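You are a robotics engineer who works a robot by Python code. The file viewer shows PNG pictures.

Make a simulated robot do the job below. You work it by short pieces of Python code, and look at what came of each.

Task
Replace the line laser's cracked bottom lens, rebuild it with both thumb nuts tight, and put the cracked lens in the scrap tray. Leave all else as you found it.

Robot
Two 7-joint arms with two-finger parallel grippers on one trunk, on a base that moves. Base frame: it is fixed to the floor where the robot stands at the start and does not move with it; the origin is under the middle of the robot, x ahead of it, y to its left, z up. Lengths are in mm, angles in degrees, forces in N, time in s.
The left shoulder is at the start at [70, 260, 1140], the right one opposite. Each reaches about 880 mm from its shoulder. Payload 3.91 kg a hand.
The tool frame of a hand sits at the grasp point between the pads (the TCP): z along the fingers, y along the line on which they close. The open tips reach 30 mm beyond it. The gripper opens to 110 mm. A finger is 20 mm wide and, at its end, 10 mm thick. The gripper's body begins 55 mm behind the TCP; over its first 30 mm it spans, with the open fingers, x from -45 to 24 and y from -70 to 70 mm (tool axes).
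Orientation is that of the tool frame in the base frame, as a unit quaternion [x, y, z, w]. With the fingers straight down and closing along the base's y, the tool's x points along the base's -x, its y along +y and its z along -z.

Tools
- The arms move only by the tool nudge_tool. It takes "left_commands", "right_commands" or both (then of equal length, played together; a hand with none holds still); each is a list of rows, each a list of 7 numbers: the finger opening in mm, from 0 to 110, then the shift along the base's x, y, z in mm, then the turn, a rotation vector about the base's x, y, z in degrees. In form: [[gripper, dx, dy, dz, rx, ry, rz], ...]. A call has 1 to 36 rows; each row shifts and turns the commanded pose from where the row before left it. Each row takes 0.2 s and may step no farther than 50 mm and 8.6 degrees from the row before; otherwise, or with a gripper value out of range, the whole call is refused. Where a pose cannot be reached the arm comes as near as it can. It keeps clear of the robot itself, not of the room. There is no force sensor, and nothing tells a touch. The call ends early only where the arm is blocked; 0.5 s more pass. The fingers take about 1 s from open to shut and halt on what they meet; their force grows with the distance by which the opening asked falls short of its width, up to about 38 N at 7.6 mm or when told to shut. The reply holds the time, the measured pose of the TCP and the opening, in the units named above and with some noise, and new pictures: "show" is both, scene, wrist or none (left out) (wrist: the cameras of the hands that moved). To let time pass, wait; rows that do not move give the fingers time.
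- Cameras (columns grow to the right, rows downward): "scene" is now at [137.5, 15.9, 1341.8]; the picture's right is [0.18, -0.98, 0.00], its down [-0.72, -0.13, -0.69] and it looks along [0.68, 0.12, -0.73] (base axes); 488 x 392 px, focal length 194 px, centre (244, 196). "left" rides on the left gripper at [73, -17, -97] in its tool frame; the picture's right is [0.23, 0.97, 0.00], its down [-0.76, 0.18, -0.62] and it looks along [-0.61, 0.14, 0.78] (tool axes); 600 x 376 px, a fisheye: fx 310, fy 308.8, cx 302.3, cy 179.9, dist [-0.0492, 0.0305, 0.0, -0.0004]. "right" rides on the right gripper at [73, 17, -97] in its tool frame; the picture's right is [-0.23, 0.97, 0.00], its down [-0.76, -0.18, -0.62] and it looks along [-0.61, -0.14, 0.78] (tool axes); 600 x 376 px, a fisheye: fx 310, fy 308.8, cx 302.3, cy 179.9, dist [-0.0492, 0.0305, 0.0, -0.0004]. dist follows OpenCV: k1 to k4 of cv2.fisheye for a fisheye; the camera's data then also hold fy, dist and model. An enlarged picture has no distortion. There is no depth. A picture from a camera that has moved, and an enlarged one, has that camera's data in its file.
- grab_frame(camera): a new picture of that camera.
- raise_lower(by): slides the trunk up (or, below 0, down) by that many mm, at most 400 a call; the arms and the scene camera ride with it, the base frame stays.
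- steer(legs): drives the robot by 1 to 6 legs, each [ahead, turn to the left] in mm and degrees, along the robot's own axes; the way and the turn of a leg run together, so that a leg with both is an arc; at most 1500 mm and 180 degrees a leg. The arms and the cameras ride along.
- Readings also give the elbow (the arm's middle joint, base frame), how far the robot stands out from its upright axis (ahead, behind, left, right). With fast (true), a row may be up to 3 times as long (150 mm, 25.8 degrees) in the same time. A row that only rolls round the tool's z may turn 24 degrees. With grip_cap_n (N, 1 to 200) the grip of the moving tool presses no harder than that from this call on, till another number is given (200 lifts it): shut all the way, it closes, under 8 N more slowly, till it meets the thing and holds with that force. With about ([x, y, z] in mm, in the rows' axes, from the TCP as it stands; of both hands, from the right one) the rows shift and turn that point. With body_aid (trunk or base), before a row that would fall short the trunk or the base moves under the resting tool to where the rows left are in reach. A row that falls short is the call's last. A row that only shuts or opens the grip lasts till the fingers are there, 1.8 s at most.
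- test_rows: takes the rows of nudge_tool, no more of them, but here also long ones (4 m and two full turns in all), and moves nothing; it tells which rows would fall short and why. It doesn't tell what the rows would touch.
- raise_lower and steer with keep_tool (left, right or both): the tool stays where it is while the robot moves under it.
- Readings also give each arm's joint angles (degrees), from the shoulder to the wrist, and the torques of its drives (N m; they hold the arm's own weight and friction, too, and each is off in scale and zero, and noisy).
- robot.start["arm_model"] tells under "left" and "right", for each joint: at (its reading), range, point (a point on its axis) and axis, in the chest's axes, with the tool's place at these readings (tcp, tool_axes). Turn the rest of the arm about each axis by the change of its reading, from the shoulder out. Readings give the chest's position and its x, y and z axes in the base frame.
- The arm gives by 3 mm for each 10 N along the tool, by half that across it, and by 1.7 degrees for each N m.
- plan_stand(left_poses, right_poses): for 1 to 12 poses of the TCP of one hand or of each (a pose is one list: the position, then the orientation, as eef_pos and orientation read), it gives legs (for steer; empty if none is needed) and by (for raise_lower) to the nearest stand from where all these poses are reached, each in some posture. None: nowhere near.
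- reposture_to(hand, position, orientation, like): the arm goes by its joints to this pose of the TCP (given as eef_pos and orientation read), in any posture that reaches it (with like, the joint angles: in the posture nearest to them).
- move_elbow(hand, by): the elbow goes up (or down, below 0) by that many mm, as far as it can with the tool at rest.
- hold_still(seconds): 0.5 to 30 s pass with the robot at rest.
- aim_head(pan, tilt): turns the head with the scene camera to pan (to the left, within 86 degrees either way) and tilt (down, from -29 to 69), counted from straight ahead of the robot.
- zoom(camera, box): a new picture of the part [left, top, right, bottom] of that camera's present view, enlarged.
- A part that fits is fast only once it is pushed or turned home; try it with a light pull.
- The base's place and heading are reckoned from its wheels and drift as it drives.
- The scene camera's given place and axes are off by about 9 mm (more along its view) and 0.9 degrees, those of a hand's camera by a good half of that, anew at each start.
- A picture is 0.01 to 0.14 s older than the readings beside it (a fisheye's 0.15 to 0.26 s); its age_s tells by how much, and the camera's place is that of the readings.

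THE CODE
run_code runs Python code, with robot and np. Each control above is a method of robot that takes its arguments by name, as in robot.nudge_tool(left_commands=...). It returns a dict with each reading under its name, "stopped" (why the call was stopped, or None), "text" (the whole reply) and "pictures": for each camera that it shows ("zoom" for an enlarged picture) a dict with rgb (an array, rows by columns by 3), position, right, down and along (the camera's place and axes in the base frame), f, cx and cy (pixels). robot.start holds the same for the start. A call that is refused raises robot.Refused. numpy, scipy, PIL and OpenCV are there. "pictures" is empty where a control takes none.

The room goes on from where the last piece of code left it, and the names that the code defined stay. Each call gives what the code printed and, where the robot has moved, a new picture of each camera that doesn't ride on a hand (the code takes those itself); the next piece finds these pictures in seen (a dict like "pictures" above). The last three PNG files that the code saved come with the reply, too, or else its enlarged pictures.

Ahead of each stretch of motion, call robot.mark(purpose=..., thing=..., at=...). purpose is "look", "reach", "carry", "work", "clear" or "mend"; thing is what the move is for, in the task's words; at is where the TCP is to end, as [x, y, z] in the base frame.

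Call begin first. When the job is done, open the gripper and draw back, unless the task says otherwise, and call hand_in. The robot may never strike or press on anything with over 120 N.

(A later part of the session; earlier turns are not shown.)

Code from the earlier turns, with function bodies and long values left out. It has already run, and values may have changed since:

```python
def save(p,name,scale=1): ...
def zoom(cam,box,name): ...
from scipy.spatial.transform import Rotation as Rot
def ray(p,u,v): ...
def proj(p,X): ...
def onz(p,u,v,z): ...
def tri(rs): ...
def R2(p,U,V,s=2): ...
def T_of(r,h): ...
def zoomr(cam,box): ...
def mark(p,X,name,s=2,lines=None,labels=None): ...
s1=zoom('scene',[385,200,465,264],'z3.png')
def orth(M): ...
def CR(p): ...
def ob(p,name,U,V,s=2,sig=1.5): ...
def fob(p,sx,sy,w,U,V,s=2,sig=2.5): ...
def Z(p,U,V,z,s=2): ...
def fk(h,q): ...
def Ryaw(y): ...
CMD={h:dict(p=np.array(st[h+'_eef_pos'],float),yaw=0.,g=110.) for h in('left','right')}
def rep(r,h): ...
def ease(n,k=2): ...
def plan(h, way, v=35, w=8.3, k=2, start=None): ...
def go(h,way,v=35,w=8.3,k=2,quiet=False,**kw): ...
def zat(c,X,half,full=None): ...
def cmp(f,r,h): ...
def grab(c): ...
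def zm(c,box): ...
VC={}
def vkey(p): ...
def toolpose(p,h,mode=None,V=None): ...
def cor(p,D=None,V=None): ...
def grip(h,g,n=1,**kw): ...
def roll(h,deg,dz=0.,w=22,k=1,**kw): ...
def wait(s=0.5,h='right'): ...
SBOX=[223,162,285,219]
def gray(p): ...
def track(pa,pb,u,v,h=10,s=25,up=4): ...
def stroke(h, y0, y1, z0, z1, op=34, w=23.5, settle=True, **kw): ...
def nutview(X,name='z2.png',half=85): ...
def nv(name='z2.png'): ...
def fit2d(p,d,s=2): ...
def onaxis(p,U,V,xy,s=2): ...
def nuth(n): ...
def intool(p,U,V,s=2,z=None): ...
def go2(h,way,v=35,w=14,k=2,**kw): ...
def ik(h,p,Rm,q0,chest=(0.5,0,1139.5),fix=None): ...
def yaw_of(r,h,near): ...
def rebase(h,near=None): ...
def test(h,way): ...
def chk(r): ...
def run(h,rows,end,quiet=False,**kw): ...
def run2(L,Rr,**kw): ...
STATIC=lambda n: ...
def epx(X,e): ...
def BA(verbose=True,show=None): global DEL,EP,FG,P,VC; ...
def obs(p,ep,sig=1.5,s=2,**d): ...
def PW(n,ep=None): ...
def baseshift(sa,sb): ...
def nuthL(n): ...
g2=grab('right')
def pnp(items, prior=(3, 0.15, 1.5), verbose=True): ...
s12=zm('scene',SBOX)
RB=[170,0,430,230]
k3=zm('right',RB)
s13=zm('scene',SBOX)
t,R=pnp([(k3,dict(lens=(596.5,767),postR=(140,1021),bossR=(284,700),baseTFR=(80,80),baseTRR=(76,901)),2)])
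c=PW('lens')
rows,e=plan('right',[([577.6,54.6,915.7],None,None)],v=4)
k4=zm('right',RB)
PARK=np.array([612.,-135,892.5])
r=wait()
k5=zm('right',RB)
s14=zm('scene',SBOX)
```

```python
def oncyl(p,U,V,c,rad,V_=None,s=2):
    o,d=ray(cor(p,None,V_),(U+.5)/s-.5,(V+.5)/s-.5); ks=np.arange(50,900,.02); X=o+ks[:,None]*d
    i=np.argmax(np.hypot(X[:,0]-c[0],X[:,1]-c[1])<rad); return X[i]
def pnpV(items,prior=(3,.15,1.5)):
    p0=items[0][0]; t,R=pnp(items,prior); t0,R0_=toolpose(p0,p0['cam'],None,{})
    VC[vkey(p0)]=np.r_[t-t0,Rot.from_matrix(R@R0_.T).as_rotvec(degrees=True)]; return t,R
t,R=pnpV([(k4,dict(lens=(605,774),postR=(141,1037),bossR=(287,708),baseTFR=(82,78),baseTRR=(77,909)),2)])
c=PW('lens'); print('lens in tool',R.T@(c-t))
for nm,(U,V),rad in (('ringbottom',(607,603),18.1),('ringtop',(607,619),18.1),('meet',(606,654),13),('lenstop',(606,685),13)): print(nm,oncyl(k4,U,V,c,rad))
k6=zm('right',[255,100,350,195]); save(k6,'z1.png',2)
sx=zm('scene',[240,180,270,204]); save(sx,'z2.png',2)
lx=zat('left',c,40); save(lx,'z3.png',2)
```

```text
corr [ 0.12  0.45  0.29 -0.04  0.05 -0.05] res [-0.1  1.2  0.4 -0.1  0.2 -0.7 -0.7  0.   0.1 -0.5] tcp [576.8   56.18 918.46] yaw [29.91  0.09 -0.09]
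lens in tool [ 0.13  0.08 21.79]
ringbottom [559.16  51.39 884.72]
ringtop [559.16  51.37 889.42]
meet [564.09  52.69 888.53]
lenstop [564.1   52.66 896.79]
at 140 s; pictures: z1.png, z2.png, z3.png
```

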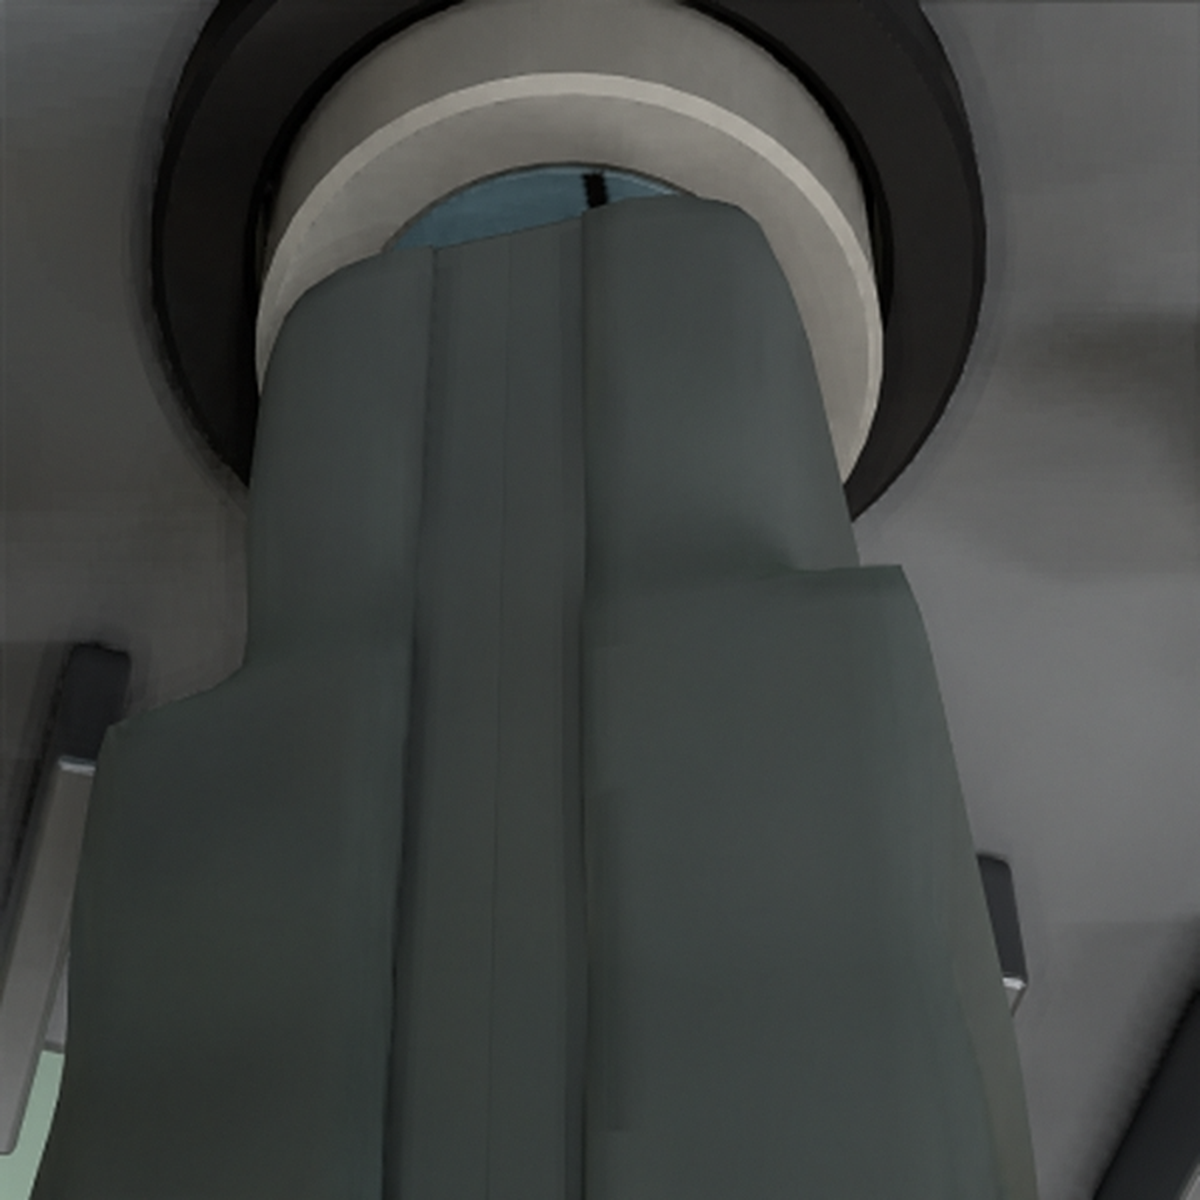

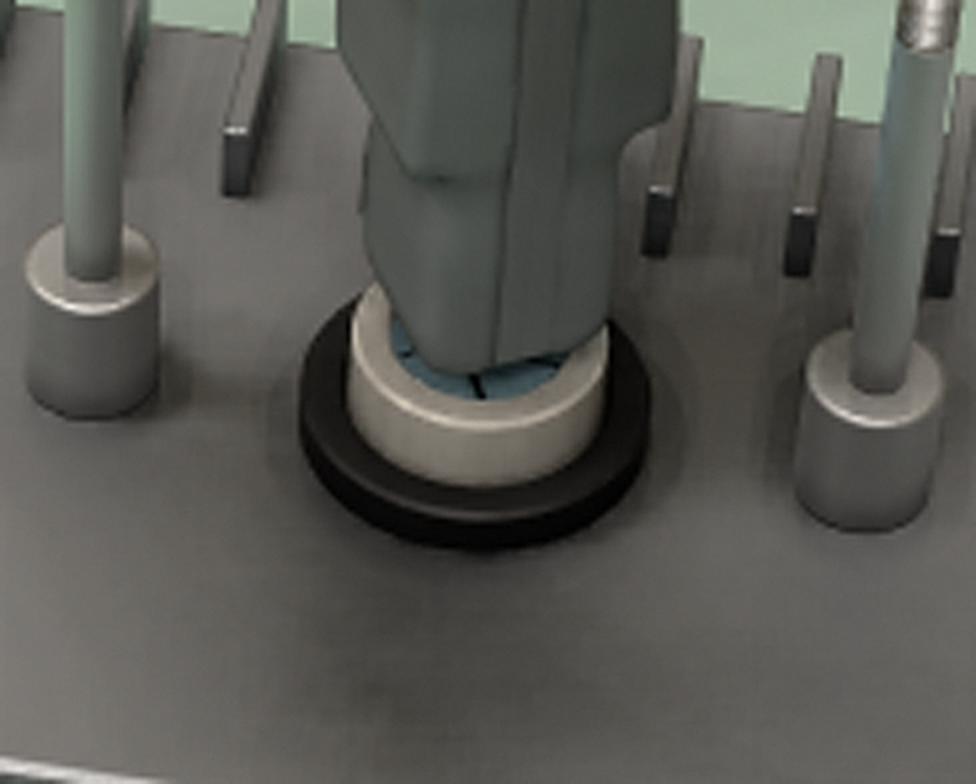

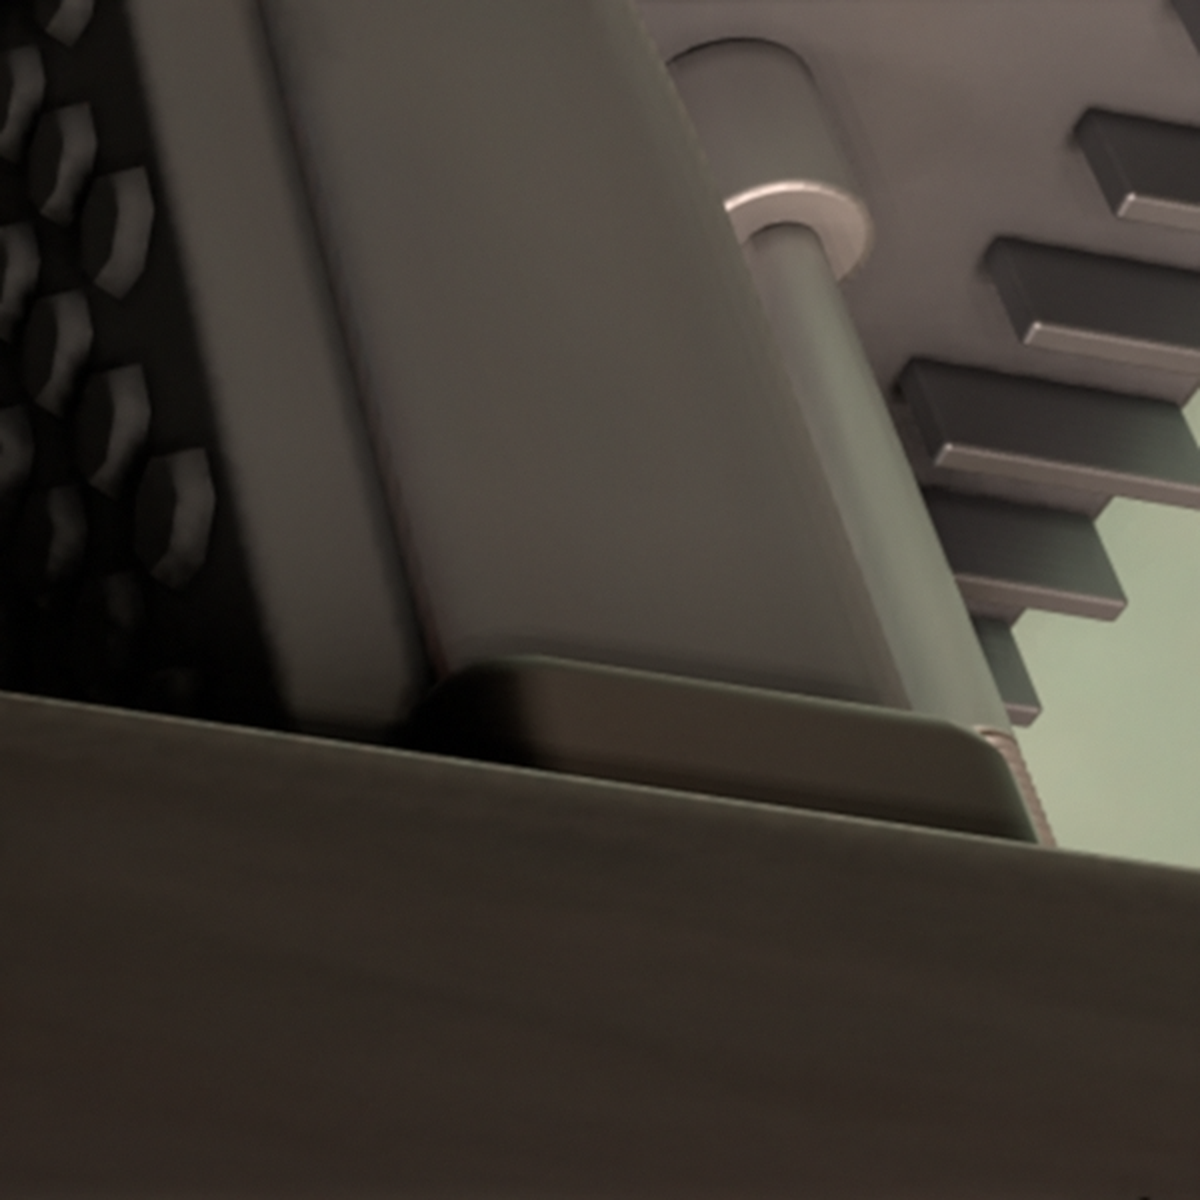

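```python
robot.mark(purpose='mend',thing='cracked lens',at=[577,55.5,920.5])
r=grip('right',34)
r=go('right',[([577.4,54.6,918.2],None,34)],v=5)
r=wait()
k7=zm('right',RB); mark(cor(k7),[PW(k) for k in ('postL','postR','baseTFL','baseTFR','baseTRR','lens','bossL','bossR')],'z2.png')
def autopnp(ref,d,p,h=10,s=25,**kw):
    dd={}
    for n,(U,V) in d.items():
        sh,sc=track(ref,p,U/2,V/2,h if n!='lens' else 22,s); dd[n]=np.array([U,V])+2*sh
        if sc<.85: print('low score',n,sc); dd.pop(n)
    return pnpV([(p,dd,2)],**kw)
K3=dict(lens=(596.5,767),postR=(140,1021),bossR=(284,700),baseTFR=(80,80),baseTRR=(76,901))
t,R=autopnp(k3,K3,k7); print('lens in tool',R.T@(PW('lens')-t),'world',PW('lens')-t)
```

```text
right t 141.2 stop None cmd [577.6  54.6 930. ] -330.0 | err [0.6 0.7 1.4] [ 0.25 -0.05 -0.09] w 33.9
   q [109.2, -16.7, -121.3, 58.3, -66.8, 34.6, 137.3] tq [15.45, 5.37, 6.75, -3.36, 0.24, -0.07, -0.2] chest [-0.1, 0.2, 1140.8]
right t 142.4 stop None cmd [577.4  54.6 918.2] -330.0 | err [0.9 1.  1.8] [ 0.25 -0.05 -0.09] w 33.9
   q [108.0, -16.6, -121.5, 58.3, -66.3, 33.5, 137.3] tq [14.84, 4.47, 6.4, -2.77, 0.34, -0.07, -0.2] chest [-0.2, 0.1, 1140.8]
right t 142.9 stop None cmd [577.4  54.6 918.2] -330.0 | err [0.9 1.1 1.8] [ 0.25 -0.05 -0.09] w 33.9
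   q [108.0, -16.6, -121.5, 58.3, -66.3, 33.5, 137.3] tq [15.7, 5.23, 6.71, -2.74, 0.25, -0.01, -0.13] chest [-0.2, 0.1, 1140.8]
corr [-0.15 -0.46  1.2  -0.   -0.01 -0.14] res [ 0.2  0.9  0.2 -0.3 -0.2 -0.1 -0.3 -0.1  0.2 -0.1] tcp [577.47  55.46 920.04] yaw [29.86 -0.09  0.2 ]
lens in tool [ 0.47  0.98 23.37] world [ -0.86   0.7  -23.37]
at 143 s; pictures: scene, z2.png
```

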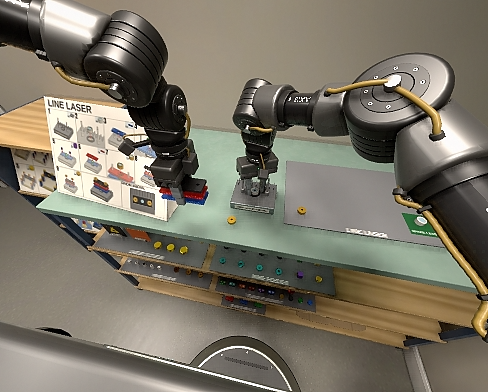

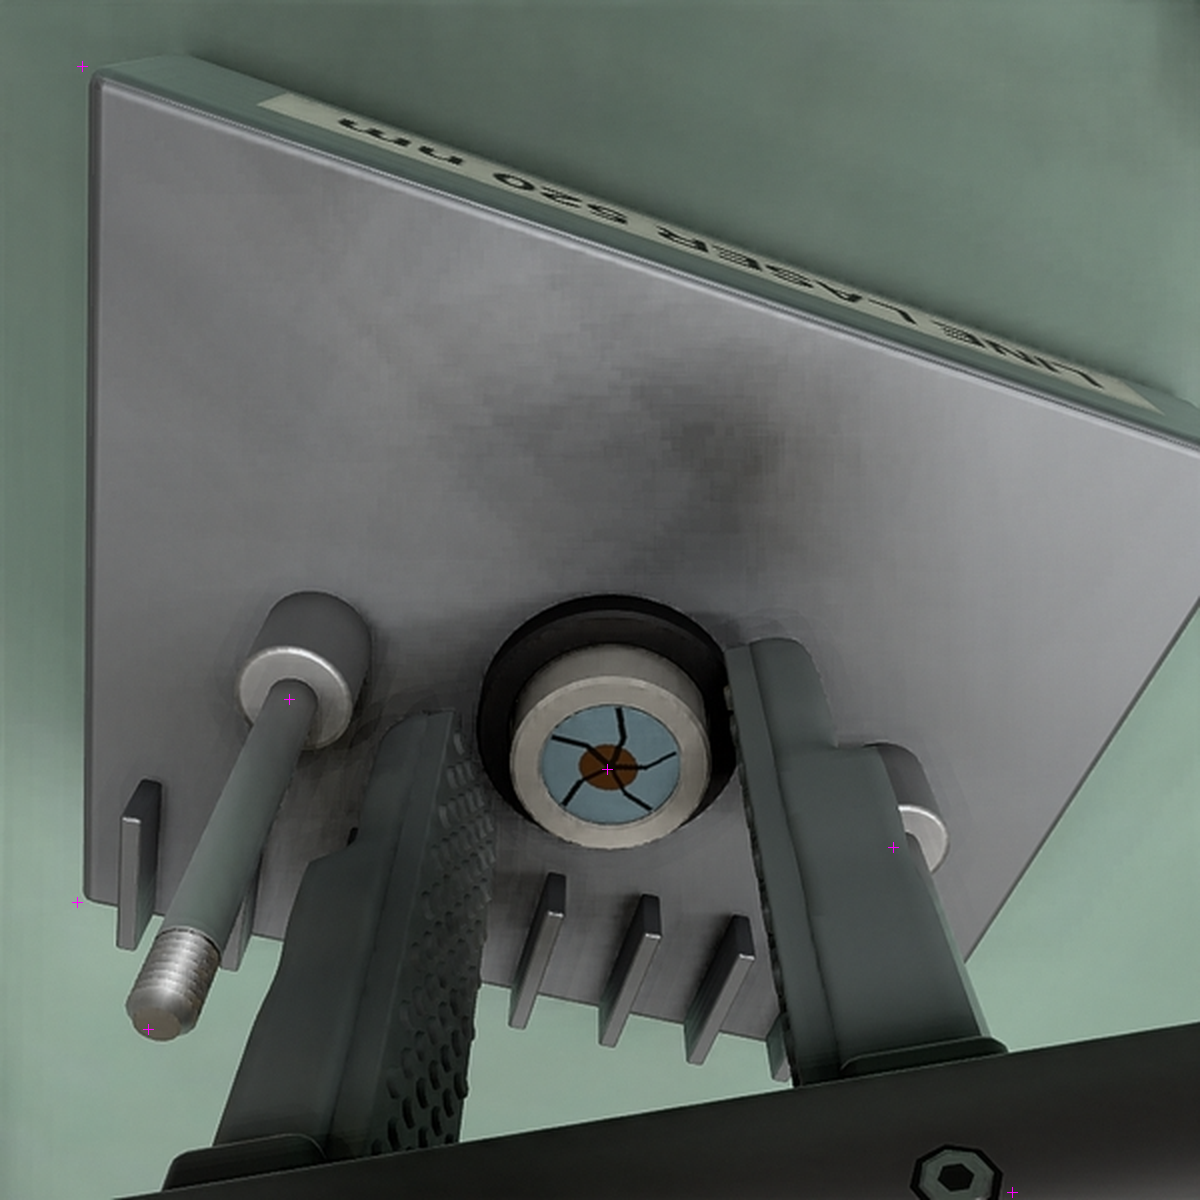

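```python
rows,e=plan('right',[([576.7,55.2,918.3],None,None)],v=4); e['g']=0
r=run('right',rows+[[0]*7],e,grip_cap_n=15)
r=wait()
k8=zm('right',RB); save(k8,'z1.png',2); SEAT=dict(cmd=CMD['right']['p'].copy(),read=T_of(r,'right')[0])
if 23<r['right_gripper_width']<27:
    t,R=autopnp(k3,K3,k8); print('lens in tool',R.T@(PW('lens')-t)); SEAT['t']=t
    robot.mark(purpose='carry',thing='cracked lens',at=PARK.tolist())
    r=go('right',[([576.7,55.2,933],None,None)],v=6)
    r=wait()
k9=zm('right',RB); save(k9,'z2.png',2); s14=zm('scene',SBOX); save(s14,'z3.png',2); print(baseshift(s12,s14))
```

```text
right t 144.3 stop None cmd [576.7  55.2 918.3] -330.0 | err [0.2 0.5 1.2] [ 0.25 -0.05 -0.09] w 24.7
   q [108.0, -16.6, -121.3, 58.5, -66.5, 33.5, 137.4] tq [15.02, 4.7, 6.71, -2.34, 0.24, -0.03, -0.16] chest [-0.1, 0.2, 1140.8]
right t 144.8 stop None cmd [576.7  55.2 918.3] -330.0 | err [0.3 0.6 1.2] [ 0.25 -0.05 -0.09] w 24.7
   q [108.0, -16.6, -121.4, 58.3, -66.5, 33.5, 137.4] tq [15.45, 5.14, 6.45, -2.63, 0.29, -0.01, -0.18] chest [-0.2, 0.1, 1140.8]
corr [-0.18  0.12  1.48  0.05 -0.03 -0.04] res [ 0.7  1.4 -0.  -0.6 -0.3 -0.3 -0.4  0.   0.2 -0.2] tcp [576.7   55.93 920.48] yaw [29.79 -0.02  0.12]
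lens in tool [-0.    0.2  23.82]
right t 146.0 stop None cmd [576.7  55.2 933. ] -330.0 | err [0.8 1.5 2. ] [ 0.25 -0.05 -0.09] w 24.7
   q [109.4, -16.6, -120.9, 58.1, -67.5, 34.8, 136.8] tq [15.72, 4.43, 5.91, -3.29, 0.2, -0.03, -0.15] chest [-0.2, 0.2, 1140.8]
right t 146.5 stop None cmd [576.7  55.2 933. ] -330.0 | err [0.9 1.4 1.9] [ 0.25 -0.05 -0.09] w 24.7
   q [109.4, -16.6, -120.9, 58.1, -67.5, 34.7, 136.8] tq [15.89, 5.47, 7.07, -2.76, 0.26, -0.09, -0.15] chest [-0.2, 0.2, 1140.8]
[([0.0, -1.0], 0.98), ([-0.25, -1.0], 0.99), ([0.0, -1.0], 0.99)]
at 146 s; pictures: scene, z1.png, z2.png, z3.png
```

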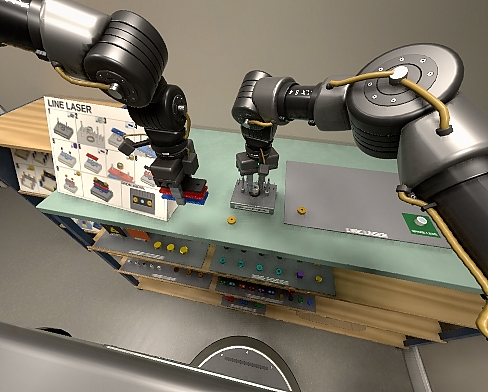

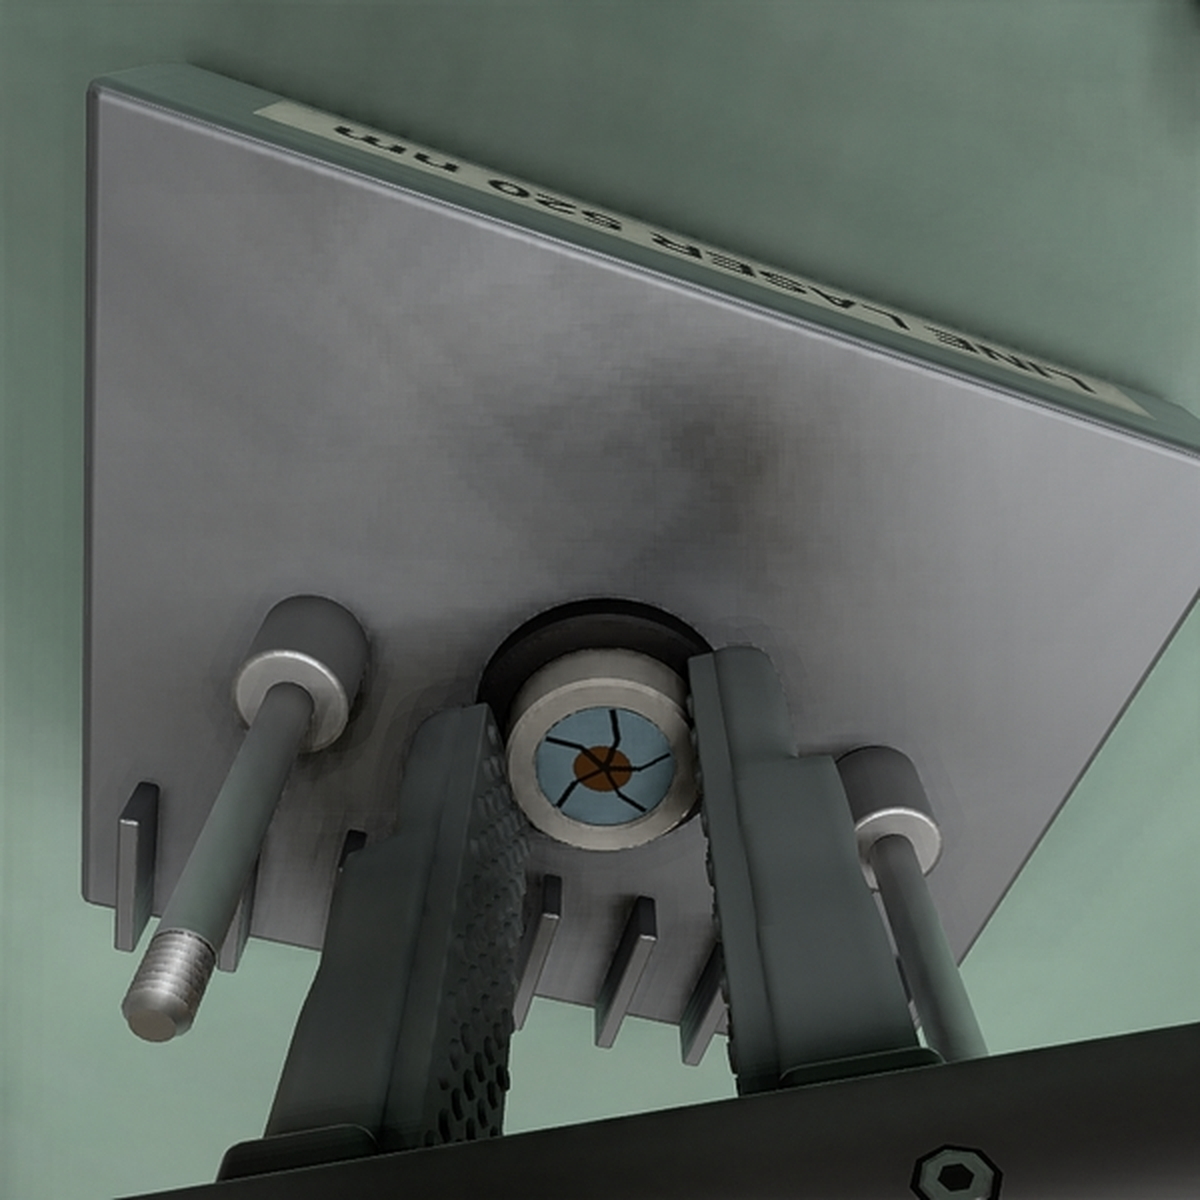

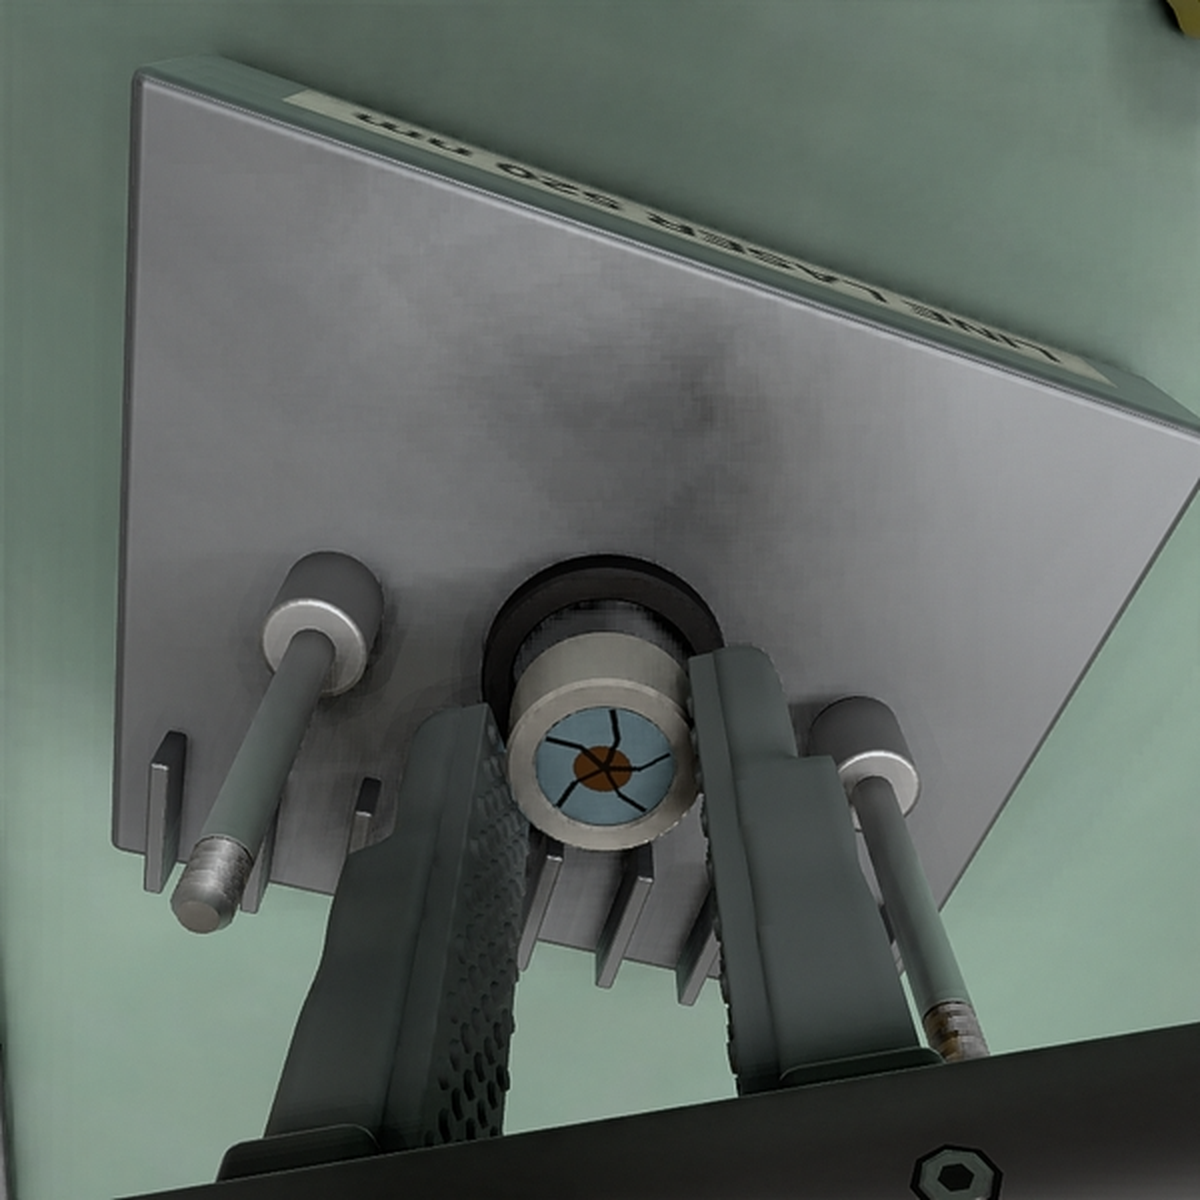

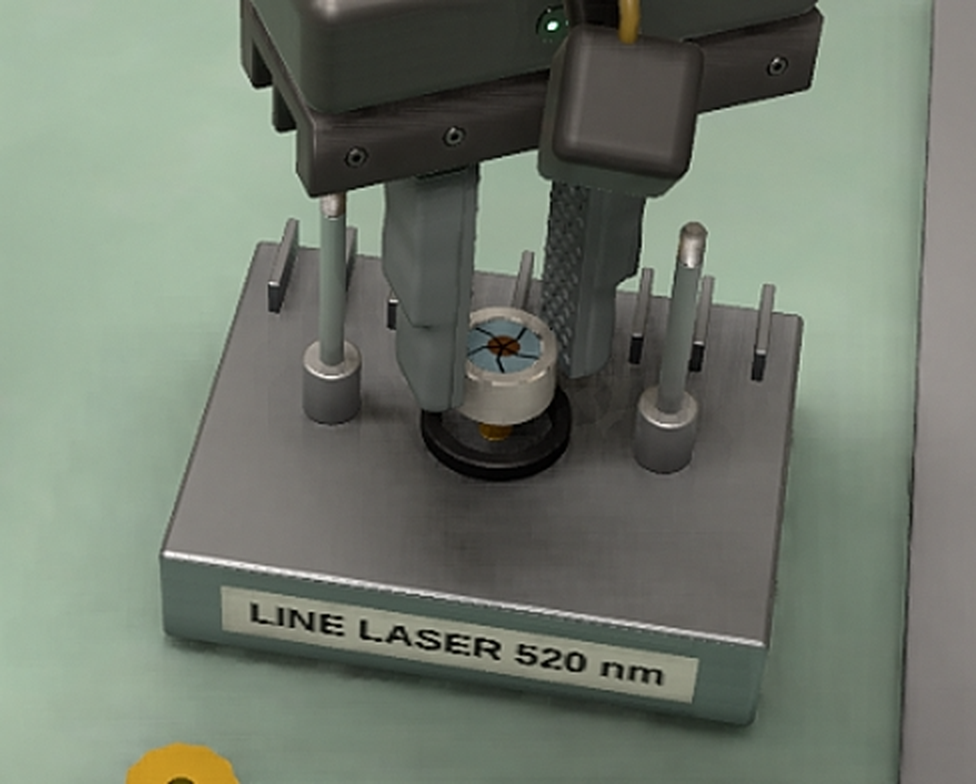

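```python
PARK=np.array([612.,-135,893.8])
r=go('right',[([576.7,55.2,1000],None,None),([582,25,1012],None,None),([598,-45,1005],None,None),([612,-135,935],None,None),([612,-135,905],None,None),(PARK,None,None)],v=[25,30,38,38,20,7])
r=wait()
k10=zm('right',RB); save(k10,'z1.png',1.5); print(track(k9,k10,302,384,22,10))
s15=zat('scene',[590,-120,865],35); save(s15,'z3.png',2)
h2=grab('right'); k11=zat('right',[574,-457,870],30,h2); save(k11,'z2.png',1.5)
```

```text
right t 149.5 stop None cmd [ 612.  -135.   893.8] -330.0 | err [0.4 0.9 1.5] [ 0.25 -0.05 -0.09] w 24.7
   q [108.2, 7.6, -125.8, 75.3, -61.6, 25.7, 128.6] tq [16.65, 2.69, 8.12, -1.5, 0.38, -0.29, -0.17] chest [-0.6, 1.0, 1139.3]
right t 150.0 stop None cmd [ 612.  -135.   893.8] -330.0 | err [0.4 0.9 1.4] [ 0.25 -0.05 -0.09] w 24.7
   q [108.2, 7.6, -125.8, 75.3, -61.6, 25.7, 128.6] tq [17.11, 2.3, 7.76, -1.69, 0.22, -0.06, -0.2] chest [-0.5, 0.9, 1139.3]
(array([0., 0.]), 0.99)
at 150 s; pictures: scene, z1.png, z3.png, z2.png
```

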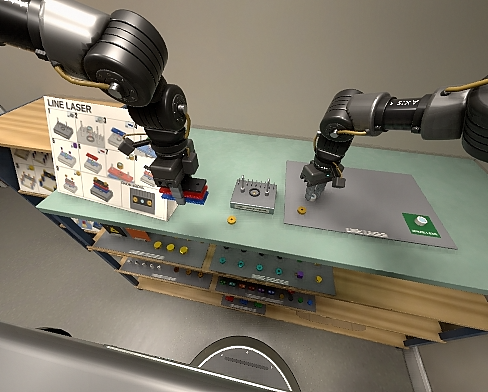

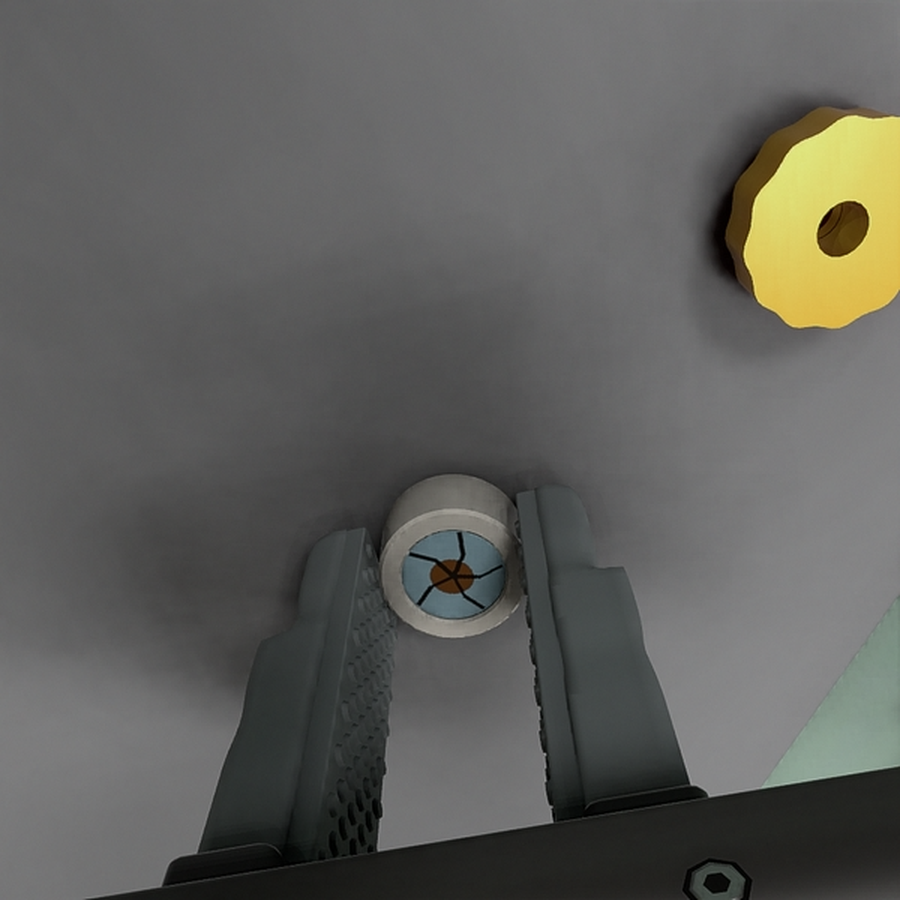

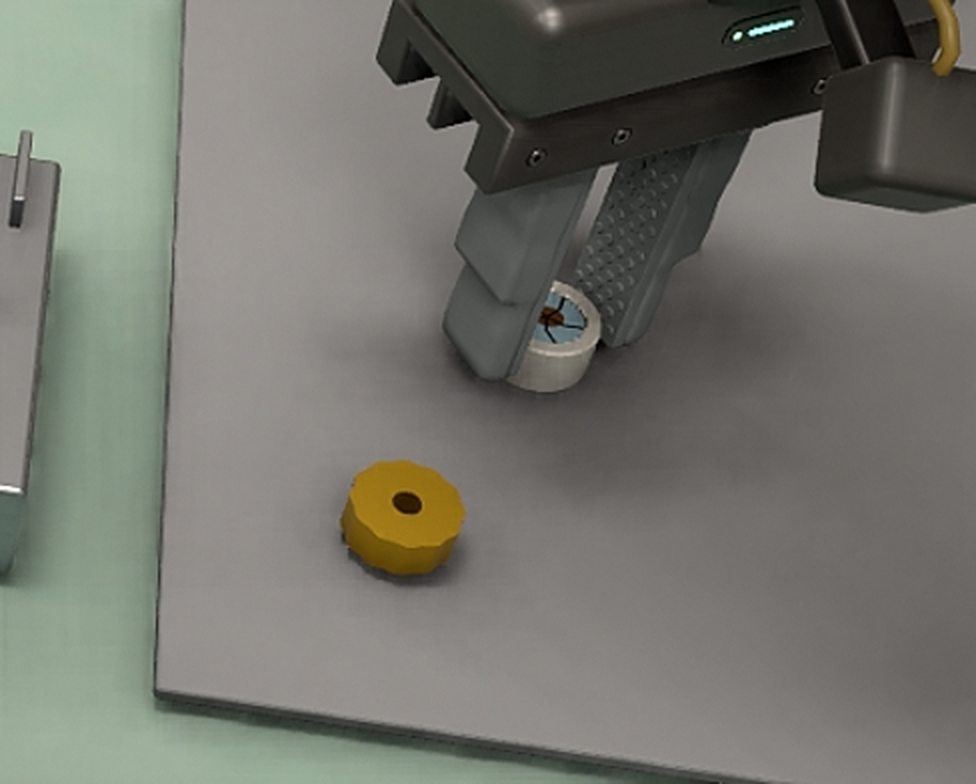

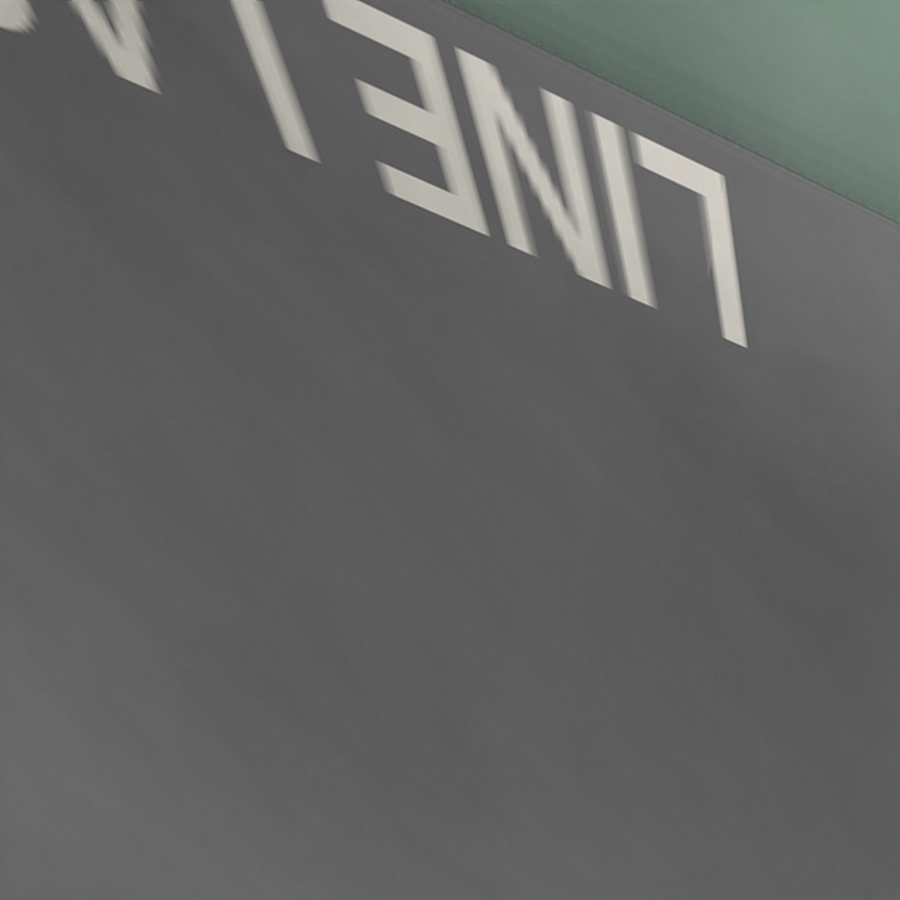

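```python
sp,e_=tri([ray(cor(g2),88/2,105/2),ray(cor(s1),456/2,247/2)]); print('spare',sp,e_,Z(s1,456,247,869))
r=go('right',[([612,-135,891.8],None,None)],v=3)
robot.mark(purpose='clear',thing='cracked lens',at=[612,-135,925])
r=grip('right',38); k12=zm('right',RB); print('lens shift',track(k10,k12,302,384,22,14)); PARKREAD=T_of(r,'right')[0]
sp=Z(s1,456,247,869)
robot.mark(purpose='reach',thing='spare lens',at=[sp[0],sp[1],893])
r=go('right',[([612,-135,920],None,38),([605,-190,945],None,38),([sp[0],sp[1]+25,945],None,38),([sp[0],sp[1],928],None,38)],v=[18,35,45,22])
r=wait()
k13=zm('right',RB); mark(cor(k13),[sp],'z2.png'); s16=zat('scene',sp,30); save(s16,'z3.png',2)
```

```text
spare [ 575.43 -454.65  870.23] [2.0, 2.0] [ 577.91 -458.57  869.  ]
right t 150.4 stop None cmd [ 612.  -135.   891.8] -330.0 | err [0.5 0.9 3.4] [ 0.25 -0.05 -0.09] w 24.7
   q [108.2, 7.6, -125.8, 75.2, -61.6, 25.7, 128.5] tq [15.05, 1.33, 7.62, -1.66, 0.57, -0.12, -0.15] chest [-1.0, 0.9, 1139.4]
right t 151.3 stop None cmd [ 612.  -135.   891.8] -330.0 | err [1.4 0.7 0.5] [ 0.25 -0.05 -0.09] w 37.6
   q [108.0, 7.6, -125.8, 75.2, -61.5, 25.5, 128.6] tq [16.82, 2.07, 8.24, -1.84, 0.36, -0.03, -0.2] chest [-0.7, 0.9, 1139.3]
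lens shift (array([0.75, 4.25]), 0.98)
right t 154.3 stop None cmd [ 577.9 -458.6  928. ] -330.0 | err [-0.1 -2.1  2.3] [ 0.25 -0.05 -0.09] w 37.6
   q [116.9, 42.0, -134.5, 77.7, -68.7, 24.7, 92.8] tq [14.39, -4.79, 8.75, -1.38, 0.33, -0.17, -0.2] chest [-0.3, -0.2, 1139.9]
right t 154.8 stop None cmd [ 577.9 -458.6  928. ] -330.0 | err [-0.  -2.3  2. ] [ 0.25 -0.05 -0.09] w 37.6
   q [116.9, 42.0, -134.5, 77.7, -68.7, 24.7, 92.8] tq [14.64, -5.7, 8.29, -0.88, 0.25, -0.01, -0.09] chest [-0.3, -0.1, 1139.9]
at 155 s; pictures: scene, z2.png, z3.png
```

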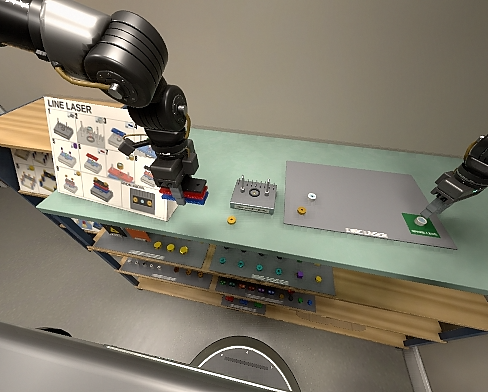

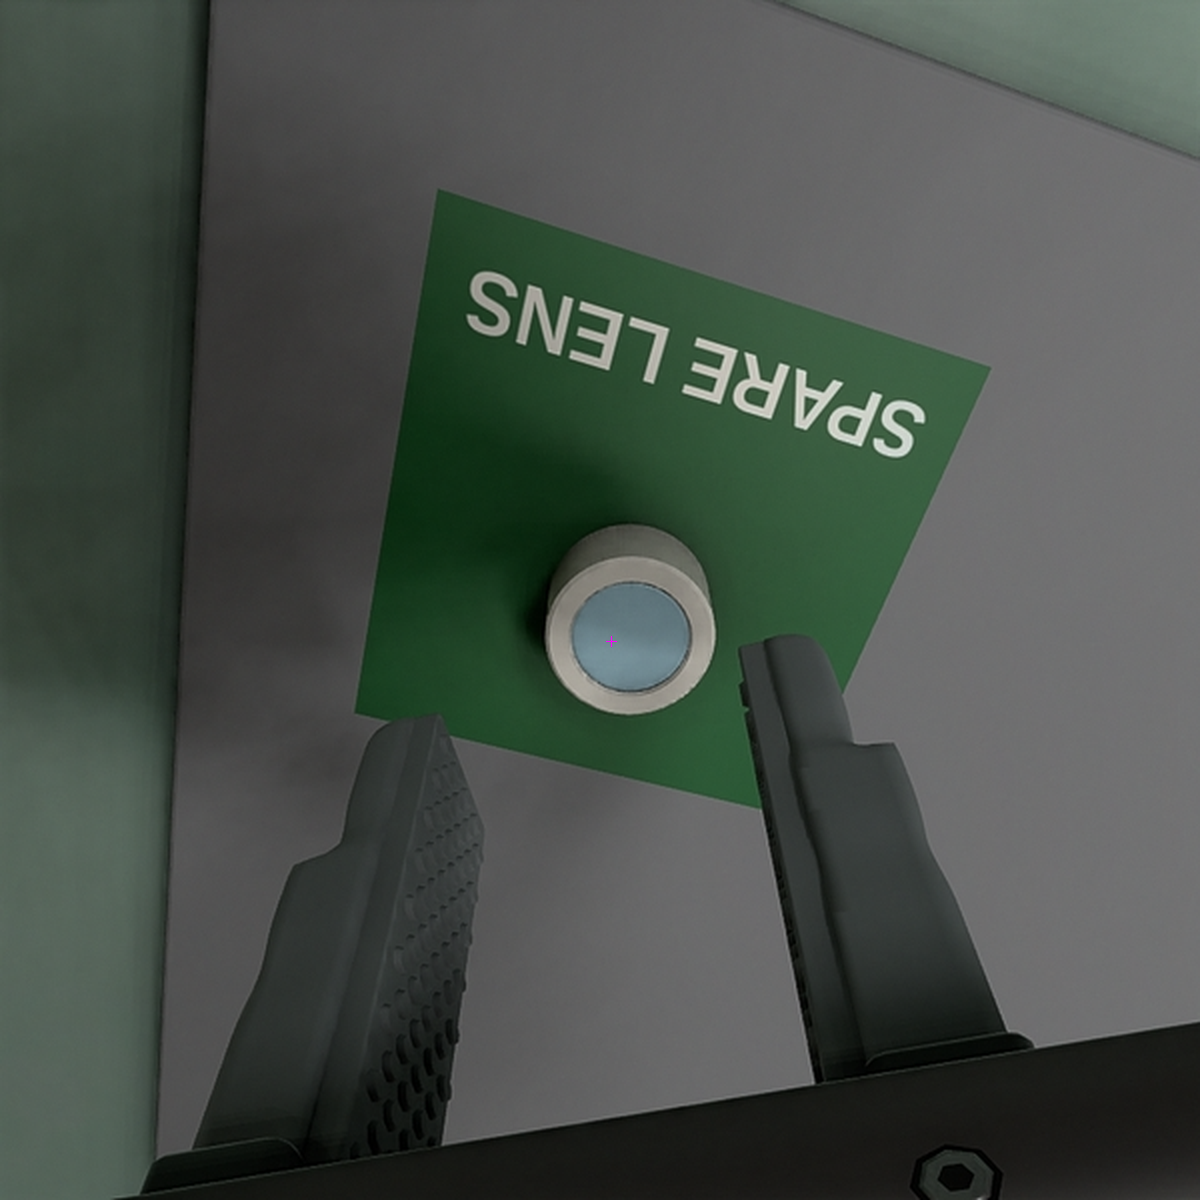

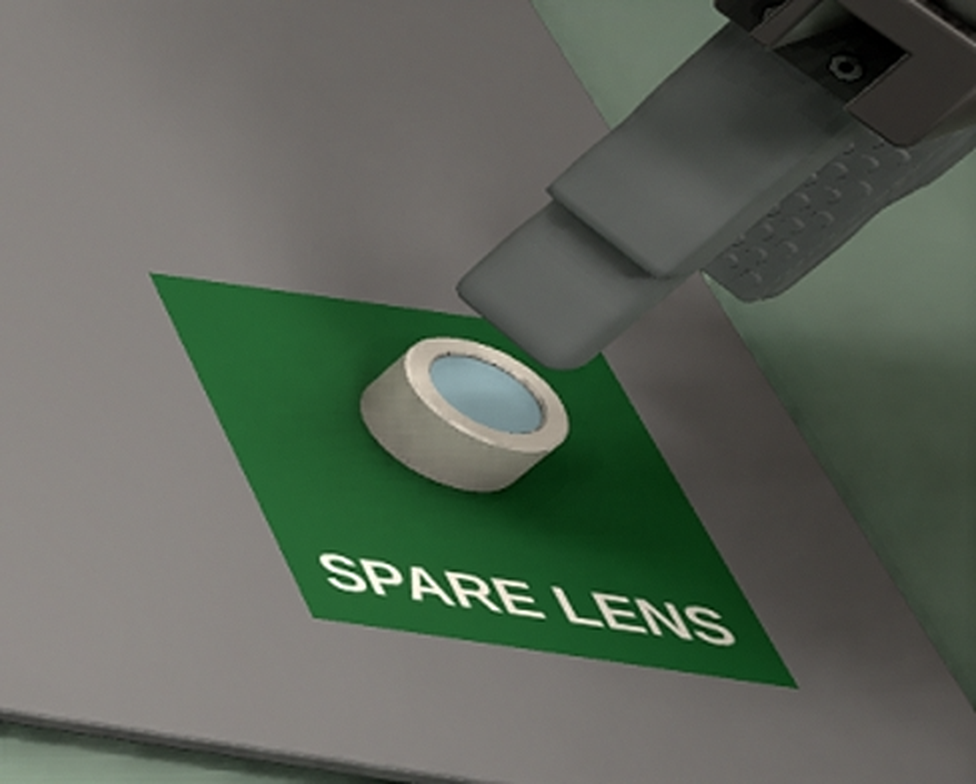

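```python
sp,e_=tri([ray(cor(k13),631/2,636/2),ray(cor(s16),487/2,393/2)]); print(sp,e_)
print('label',tri([ray(cor(k13),438/2,189/2),ray(cor(s16),798/2,688/2)]),tri([ray(cor(k13),991/2,367/2),ray(cor(s16),314/2,617/2)]))
sp=Z(k13,631,636,871.4); t,R=toolpose(k13,'right'); print(sp,sp-t,'dia',np.linalg.norm(Z(k13,546,636,871.4)-Z(k13,716,636,871.4)))
tgt=CMD['right']['p']+(sp-t)+[0,0,23.9]
r=go('right',[(tgt,None,36)],v=12)
r=wait()
k14=zm('right',RB); save(k14,'z2.png',2)
```

```text
[ 575.9  -455.99  870.84] [0.5, 0.5]
label (array([ 528.84, -496.39,  857.38]), [0.2, 0.2]) (array([ 527.82, -416.75,  857.65]), [0.2, 0.2])
[ 575.12 -456.37  871.4 ] [ -2.87   3.67 -58.74] dia 25.81629030314703
right t 156.2 stop None cmd [ 575.  -454.9  893.2] -330.0 | err [-0.4 -0.4  2.1] [ 0.08  0.14 -0.2 ] w 36.5
   q [111.8, 43.3, -131.0, 78.6, -67.7, 20.5, 93.9] tq [14.25, -4.81, 9.2, -0.85, 0.24, -0.07, -0.11] chest [-0.2, -0.2, 1139.7]
right t 156.7 stop None cmd [ 575.  -454.9  893.2] -330.0 | err [-0.4 -0.4  2.2] [ 0.08  0.14 -0.2 ] w 36.5
   q [111.8, 43.3, -131.0, 78.6, -67.7, 20.6, 93.9] tq [14.45, -4.33, 9.53, -1.02, 0.3, 0.0, -0.18] chest [-0.3, -0.2, 1139.7]
at 157 s; pictures: scene, z2.png
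```

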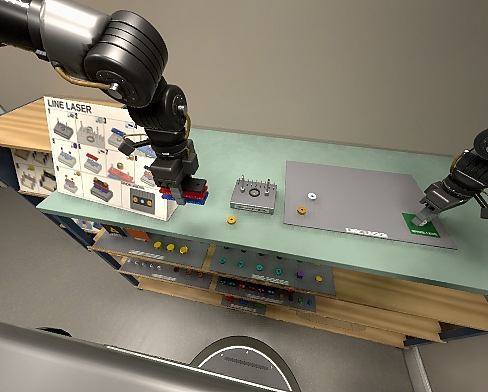

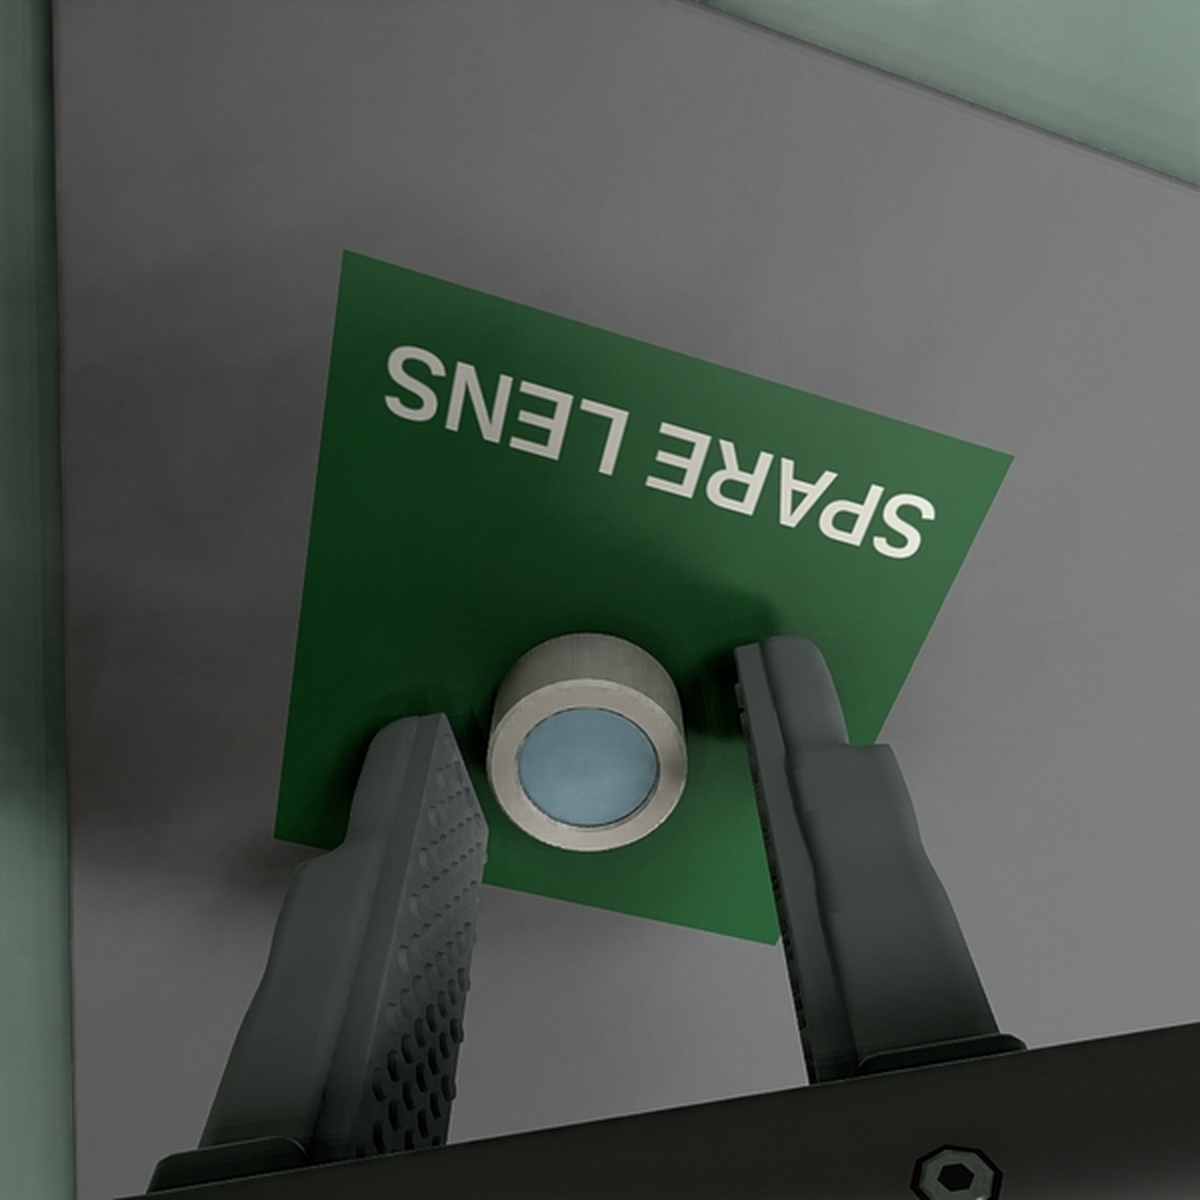

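```python
x=intool(k14,587.5,767,z=23.9); print(x); t,R=toolpose(k14,'right'); d=R@np.r_[x[:2],0]
rows,e=plan('right',[(CMD['right']['p']+d,None,None)],v=4); e['g']=0
r=run('right',rows+[[0]*7],e,grip_cap_n=15)
r=wait()
k15=zm('right',RB); save(k15,'z1.png',2)
assert 23<r['right_gripper_width']<27
robot.mark(purpose='carry',thing='spare lens',at=[576.7,55.2,919])
p0=CMD['right']['p']
r=go('right',[(p0+[0,0,25],None,None),([576,-380,965],None,None),([576,-60,1012],None,None),([576.3,30,1012],None,None),([576.3,54.6,998],None,None),([576.3,54.6,950],None,None),([576.3,54.6,929],None,None)],v=[16,35,45,35,25,22,10])
r=wait()
k16=zm('right',RB); mark(cor(k16),[PW(k) for k in ('postL','postR','baseTFL','baseTFR','baseTRR','lens','bossL','bossR')],'z2.png'); s17=zm('scene',SBOX); save(s17,'z3.png',2); print(baseshift(s12,s17))
```

```text
[ 0.76 -2.06 23.9 ]
right t 158.0 stop None cmd [ 575.4 -457.1  893.2] -330.0 | err [-0.8  1.1  1.6] [ 0.08  0.14 -0.09] w 24.6
   q [111.7, 43.3, -131.1, 78.2, -67.7, 20.7, 93.4] tq [14.3, -5.15, 8.93, -0.63, 0.28, -0.06, -0.14] chest [-0.3, -0.1, 1139.7]
right t 158.5 stop None cmd [ 575.4 -457.1  893.2] -330.0 | err [-0.8  1.2  1.6] [ 0.08  0.14 -0.09] w 24.6
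   q [111.7, 43.3, -131.1, 78.2, -67.7, 20.7, 93.4] tq [14.07, -4.15, 8.73, -0.4, 0.26, 0.0, -0.15] chest [-0.3, -0.1, 1139.7]
right t 163.3 stop None cmd [576.3  54.6 929. ] -330.0 | err [0.  0.7 1.3] [ 0.19  0.17 -0.09] w 24.6
   q [108.3, -16.3, -119.2, 57.7, -69.2, 33.1, 135.7] tq [15.5, 5.49, 6.78, -2.74, 0.38, -0.27, -0.25] chest [-0.2, 0.2, 1139.6]
right t 163.8 stop None cmd [576.3  54.6 929. ] -330.0 | err [0.1 0.5 1.2] [ 0.19  0.17 -0.09] w 24.6
   q [108.3, -16.2, -119.2, 57.7, -69.2, 33.1, 135.7] tq [15.53, 5.02, 6.91, -2.5, 0.23, 0.01, -0.11] chest [-0.2, 0.2, 1139.6]
[([0.0, -1.0], 0.97), ([-0.25, -1.25], 0.99), ([0.25, -1.0], 0.97)]
at 164 s; pictures: scene, z1.png, z2.png, z3.png
```

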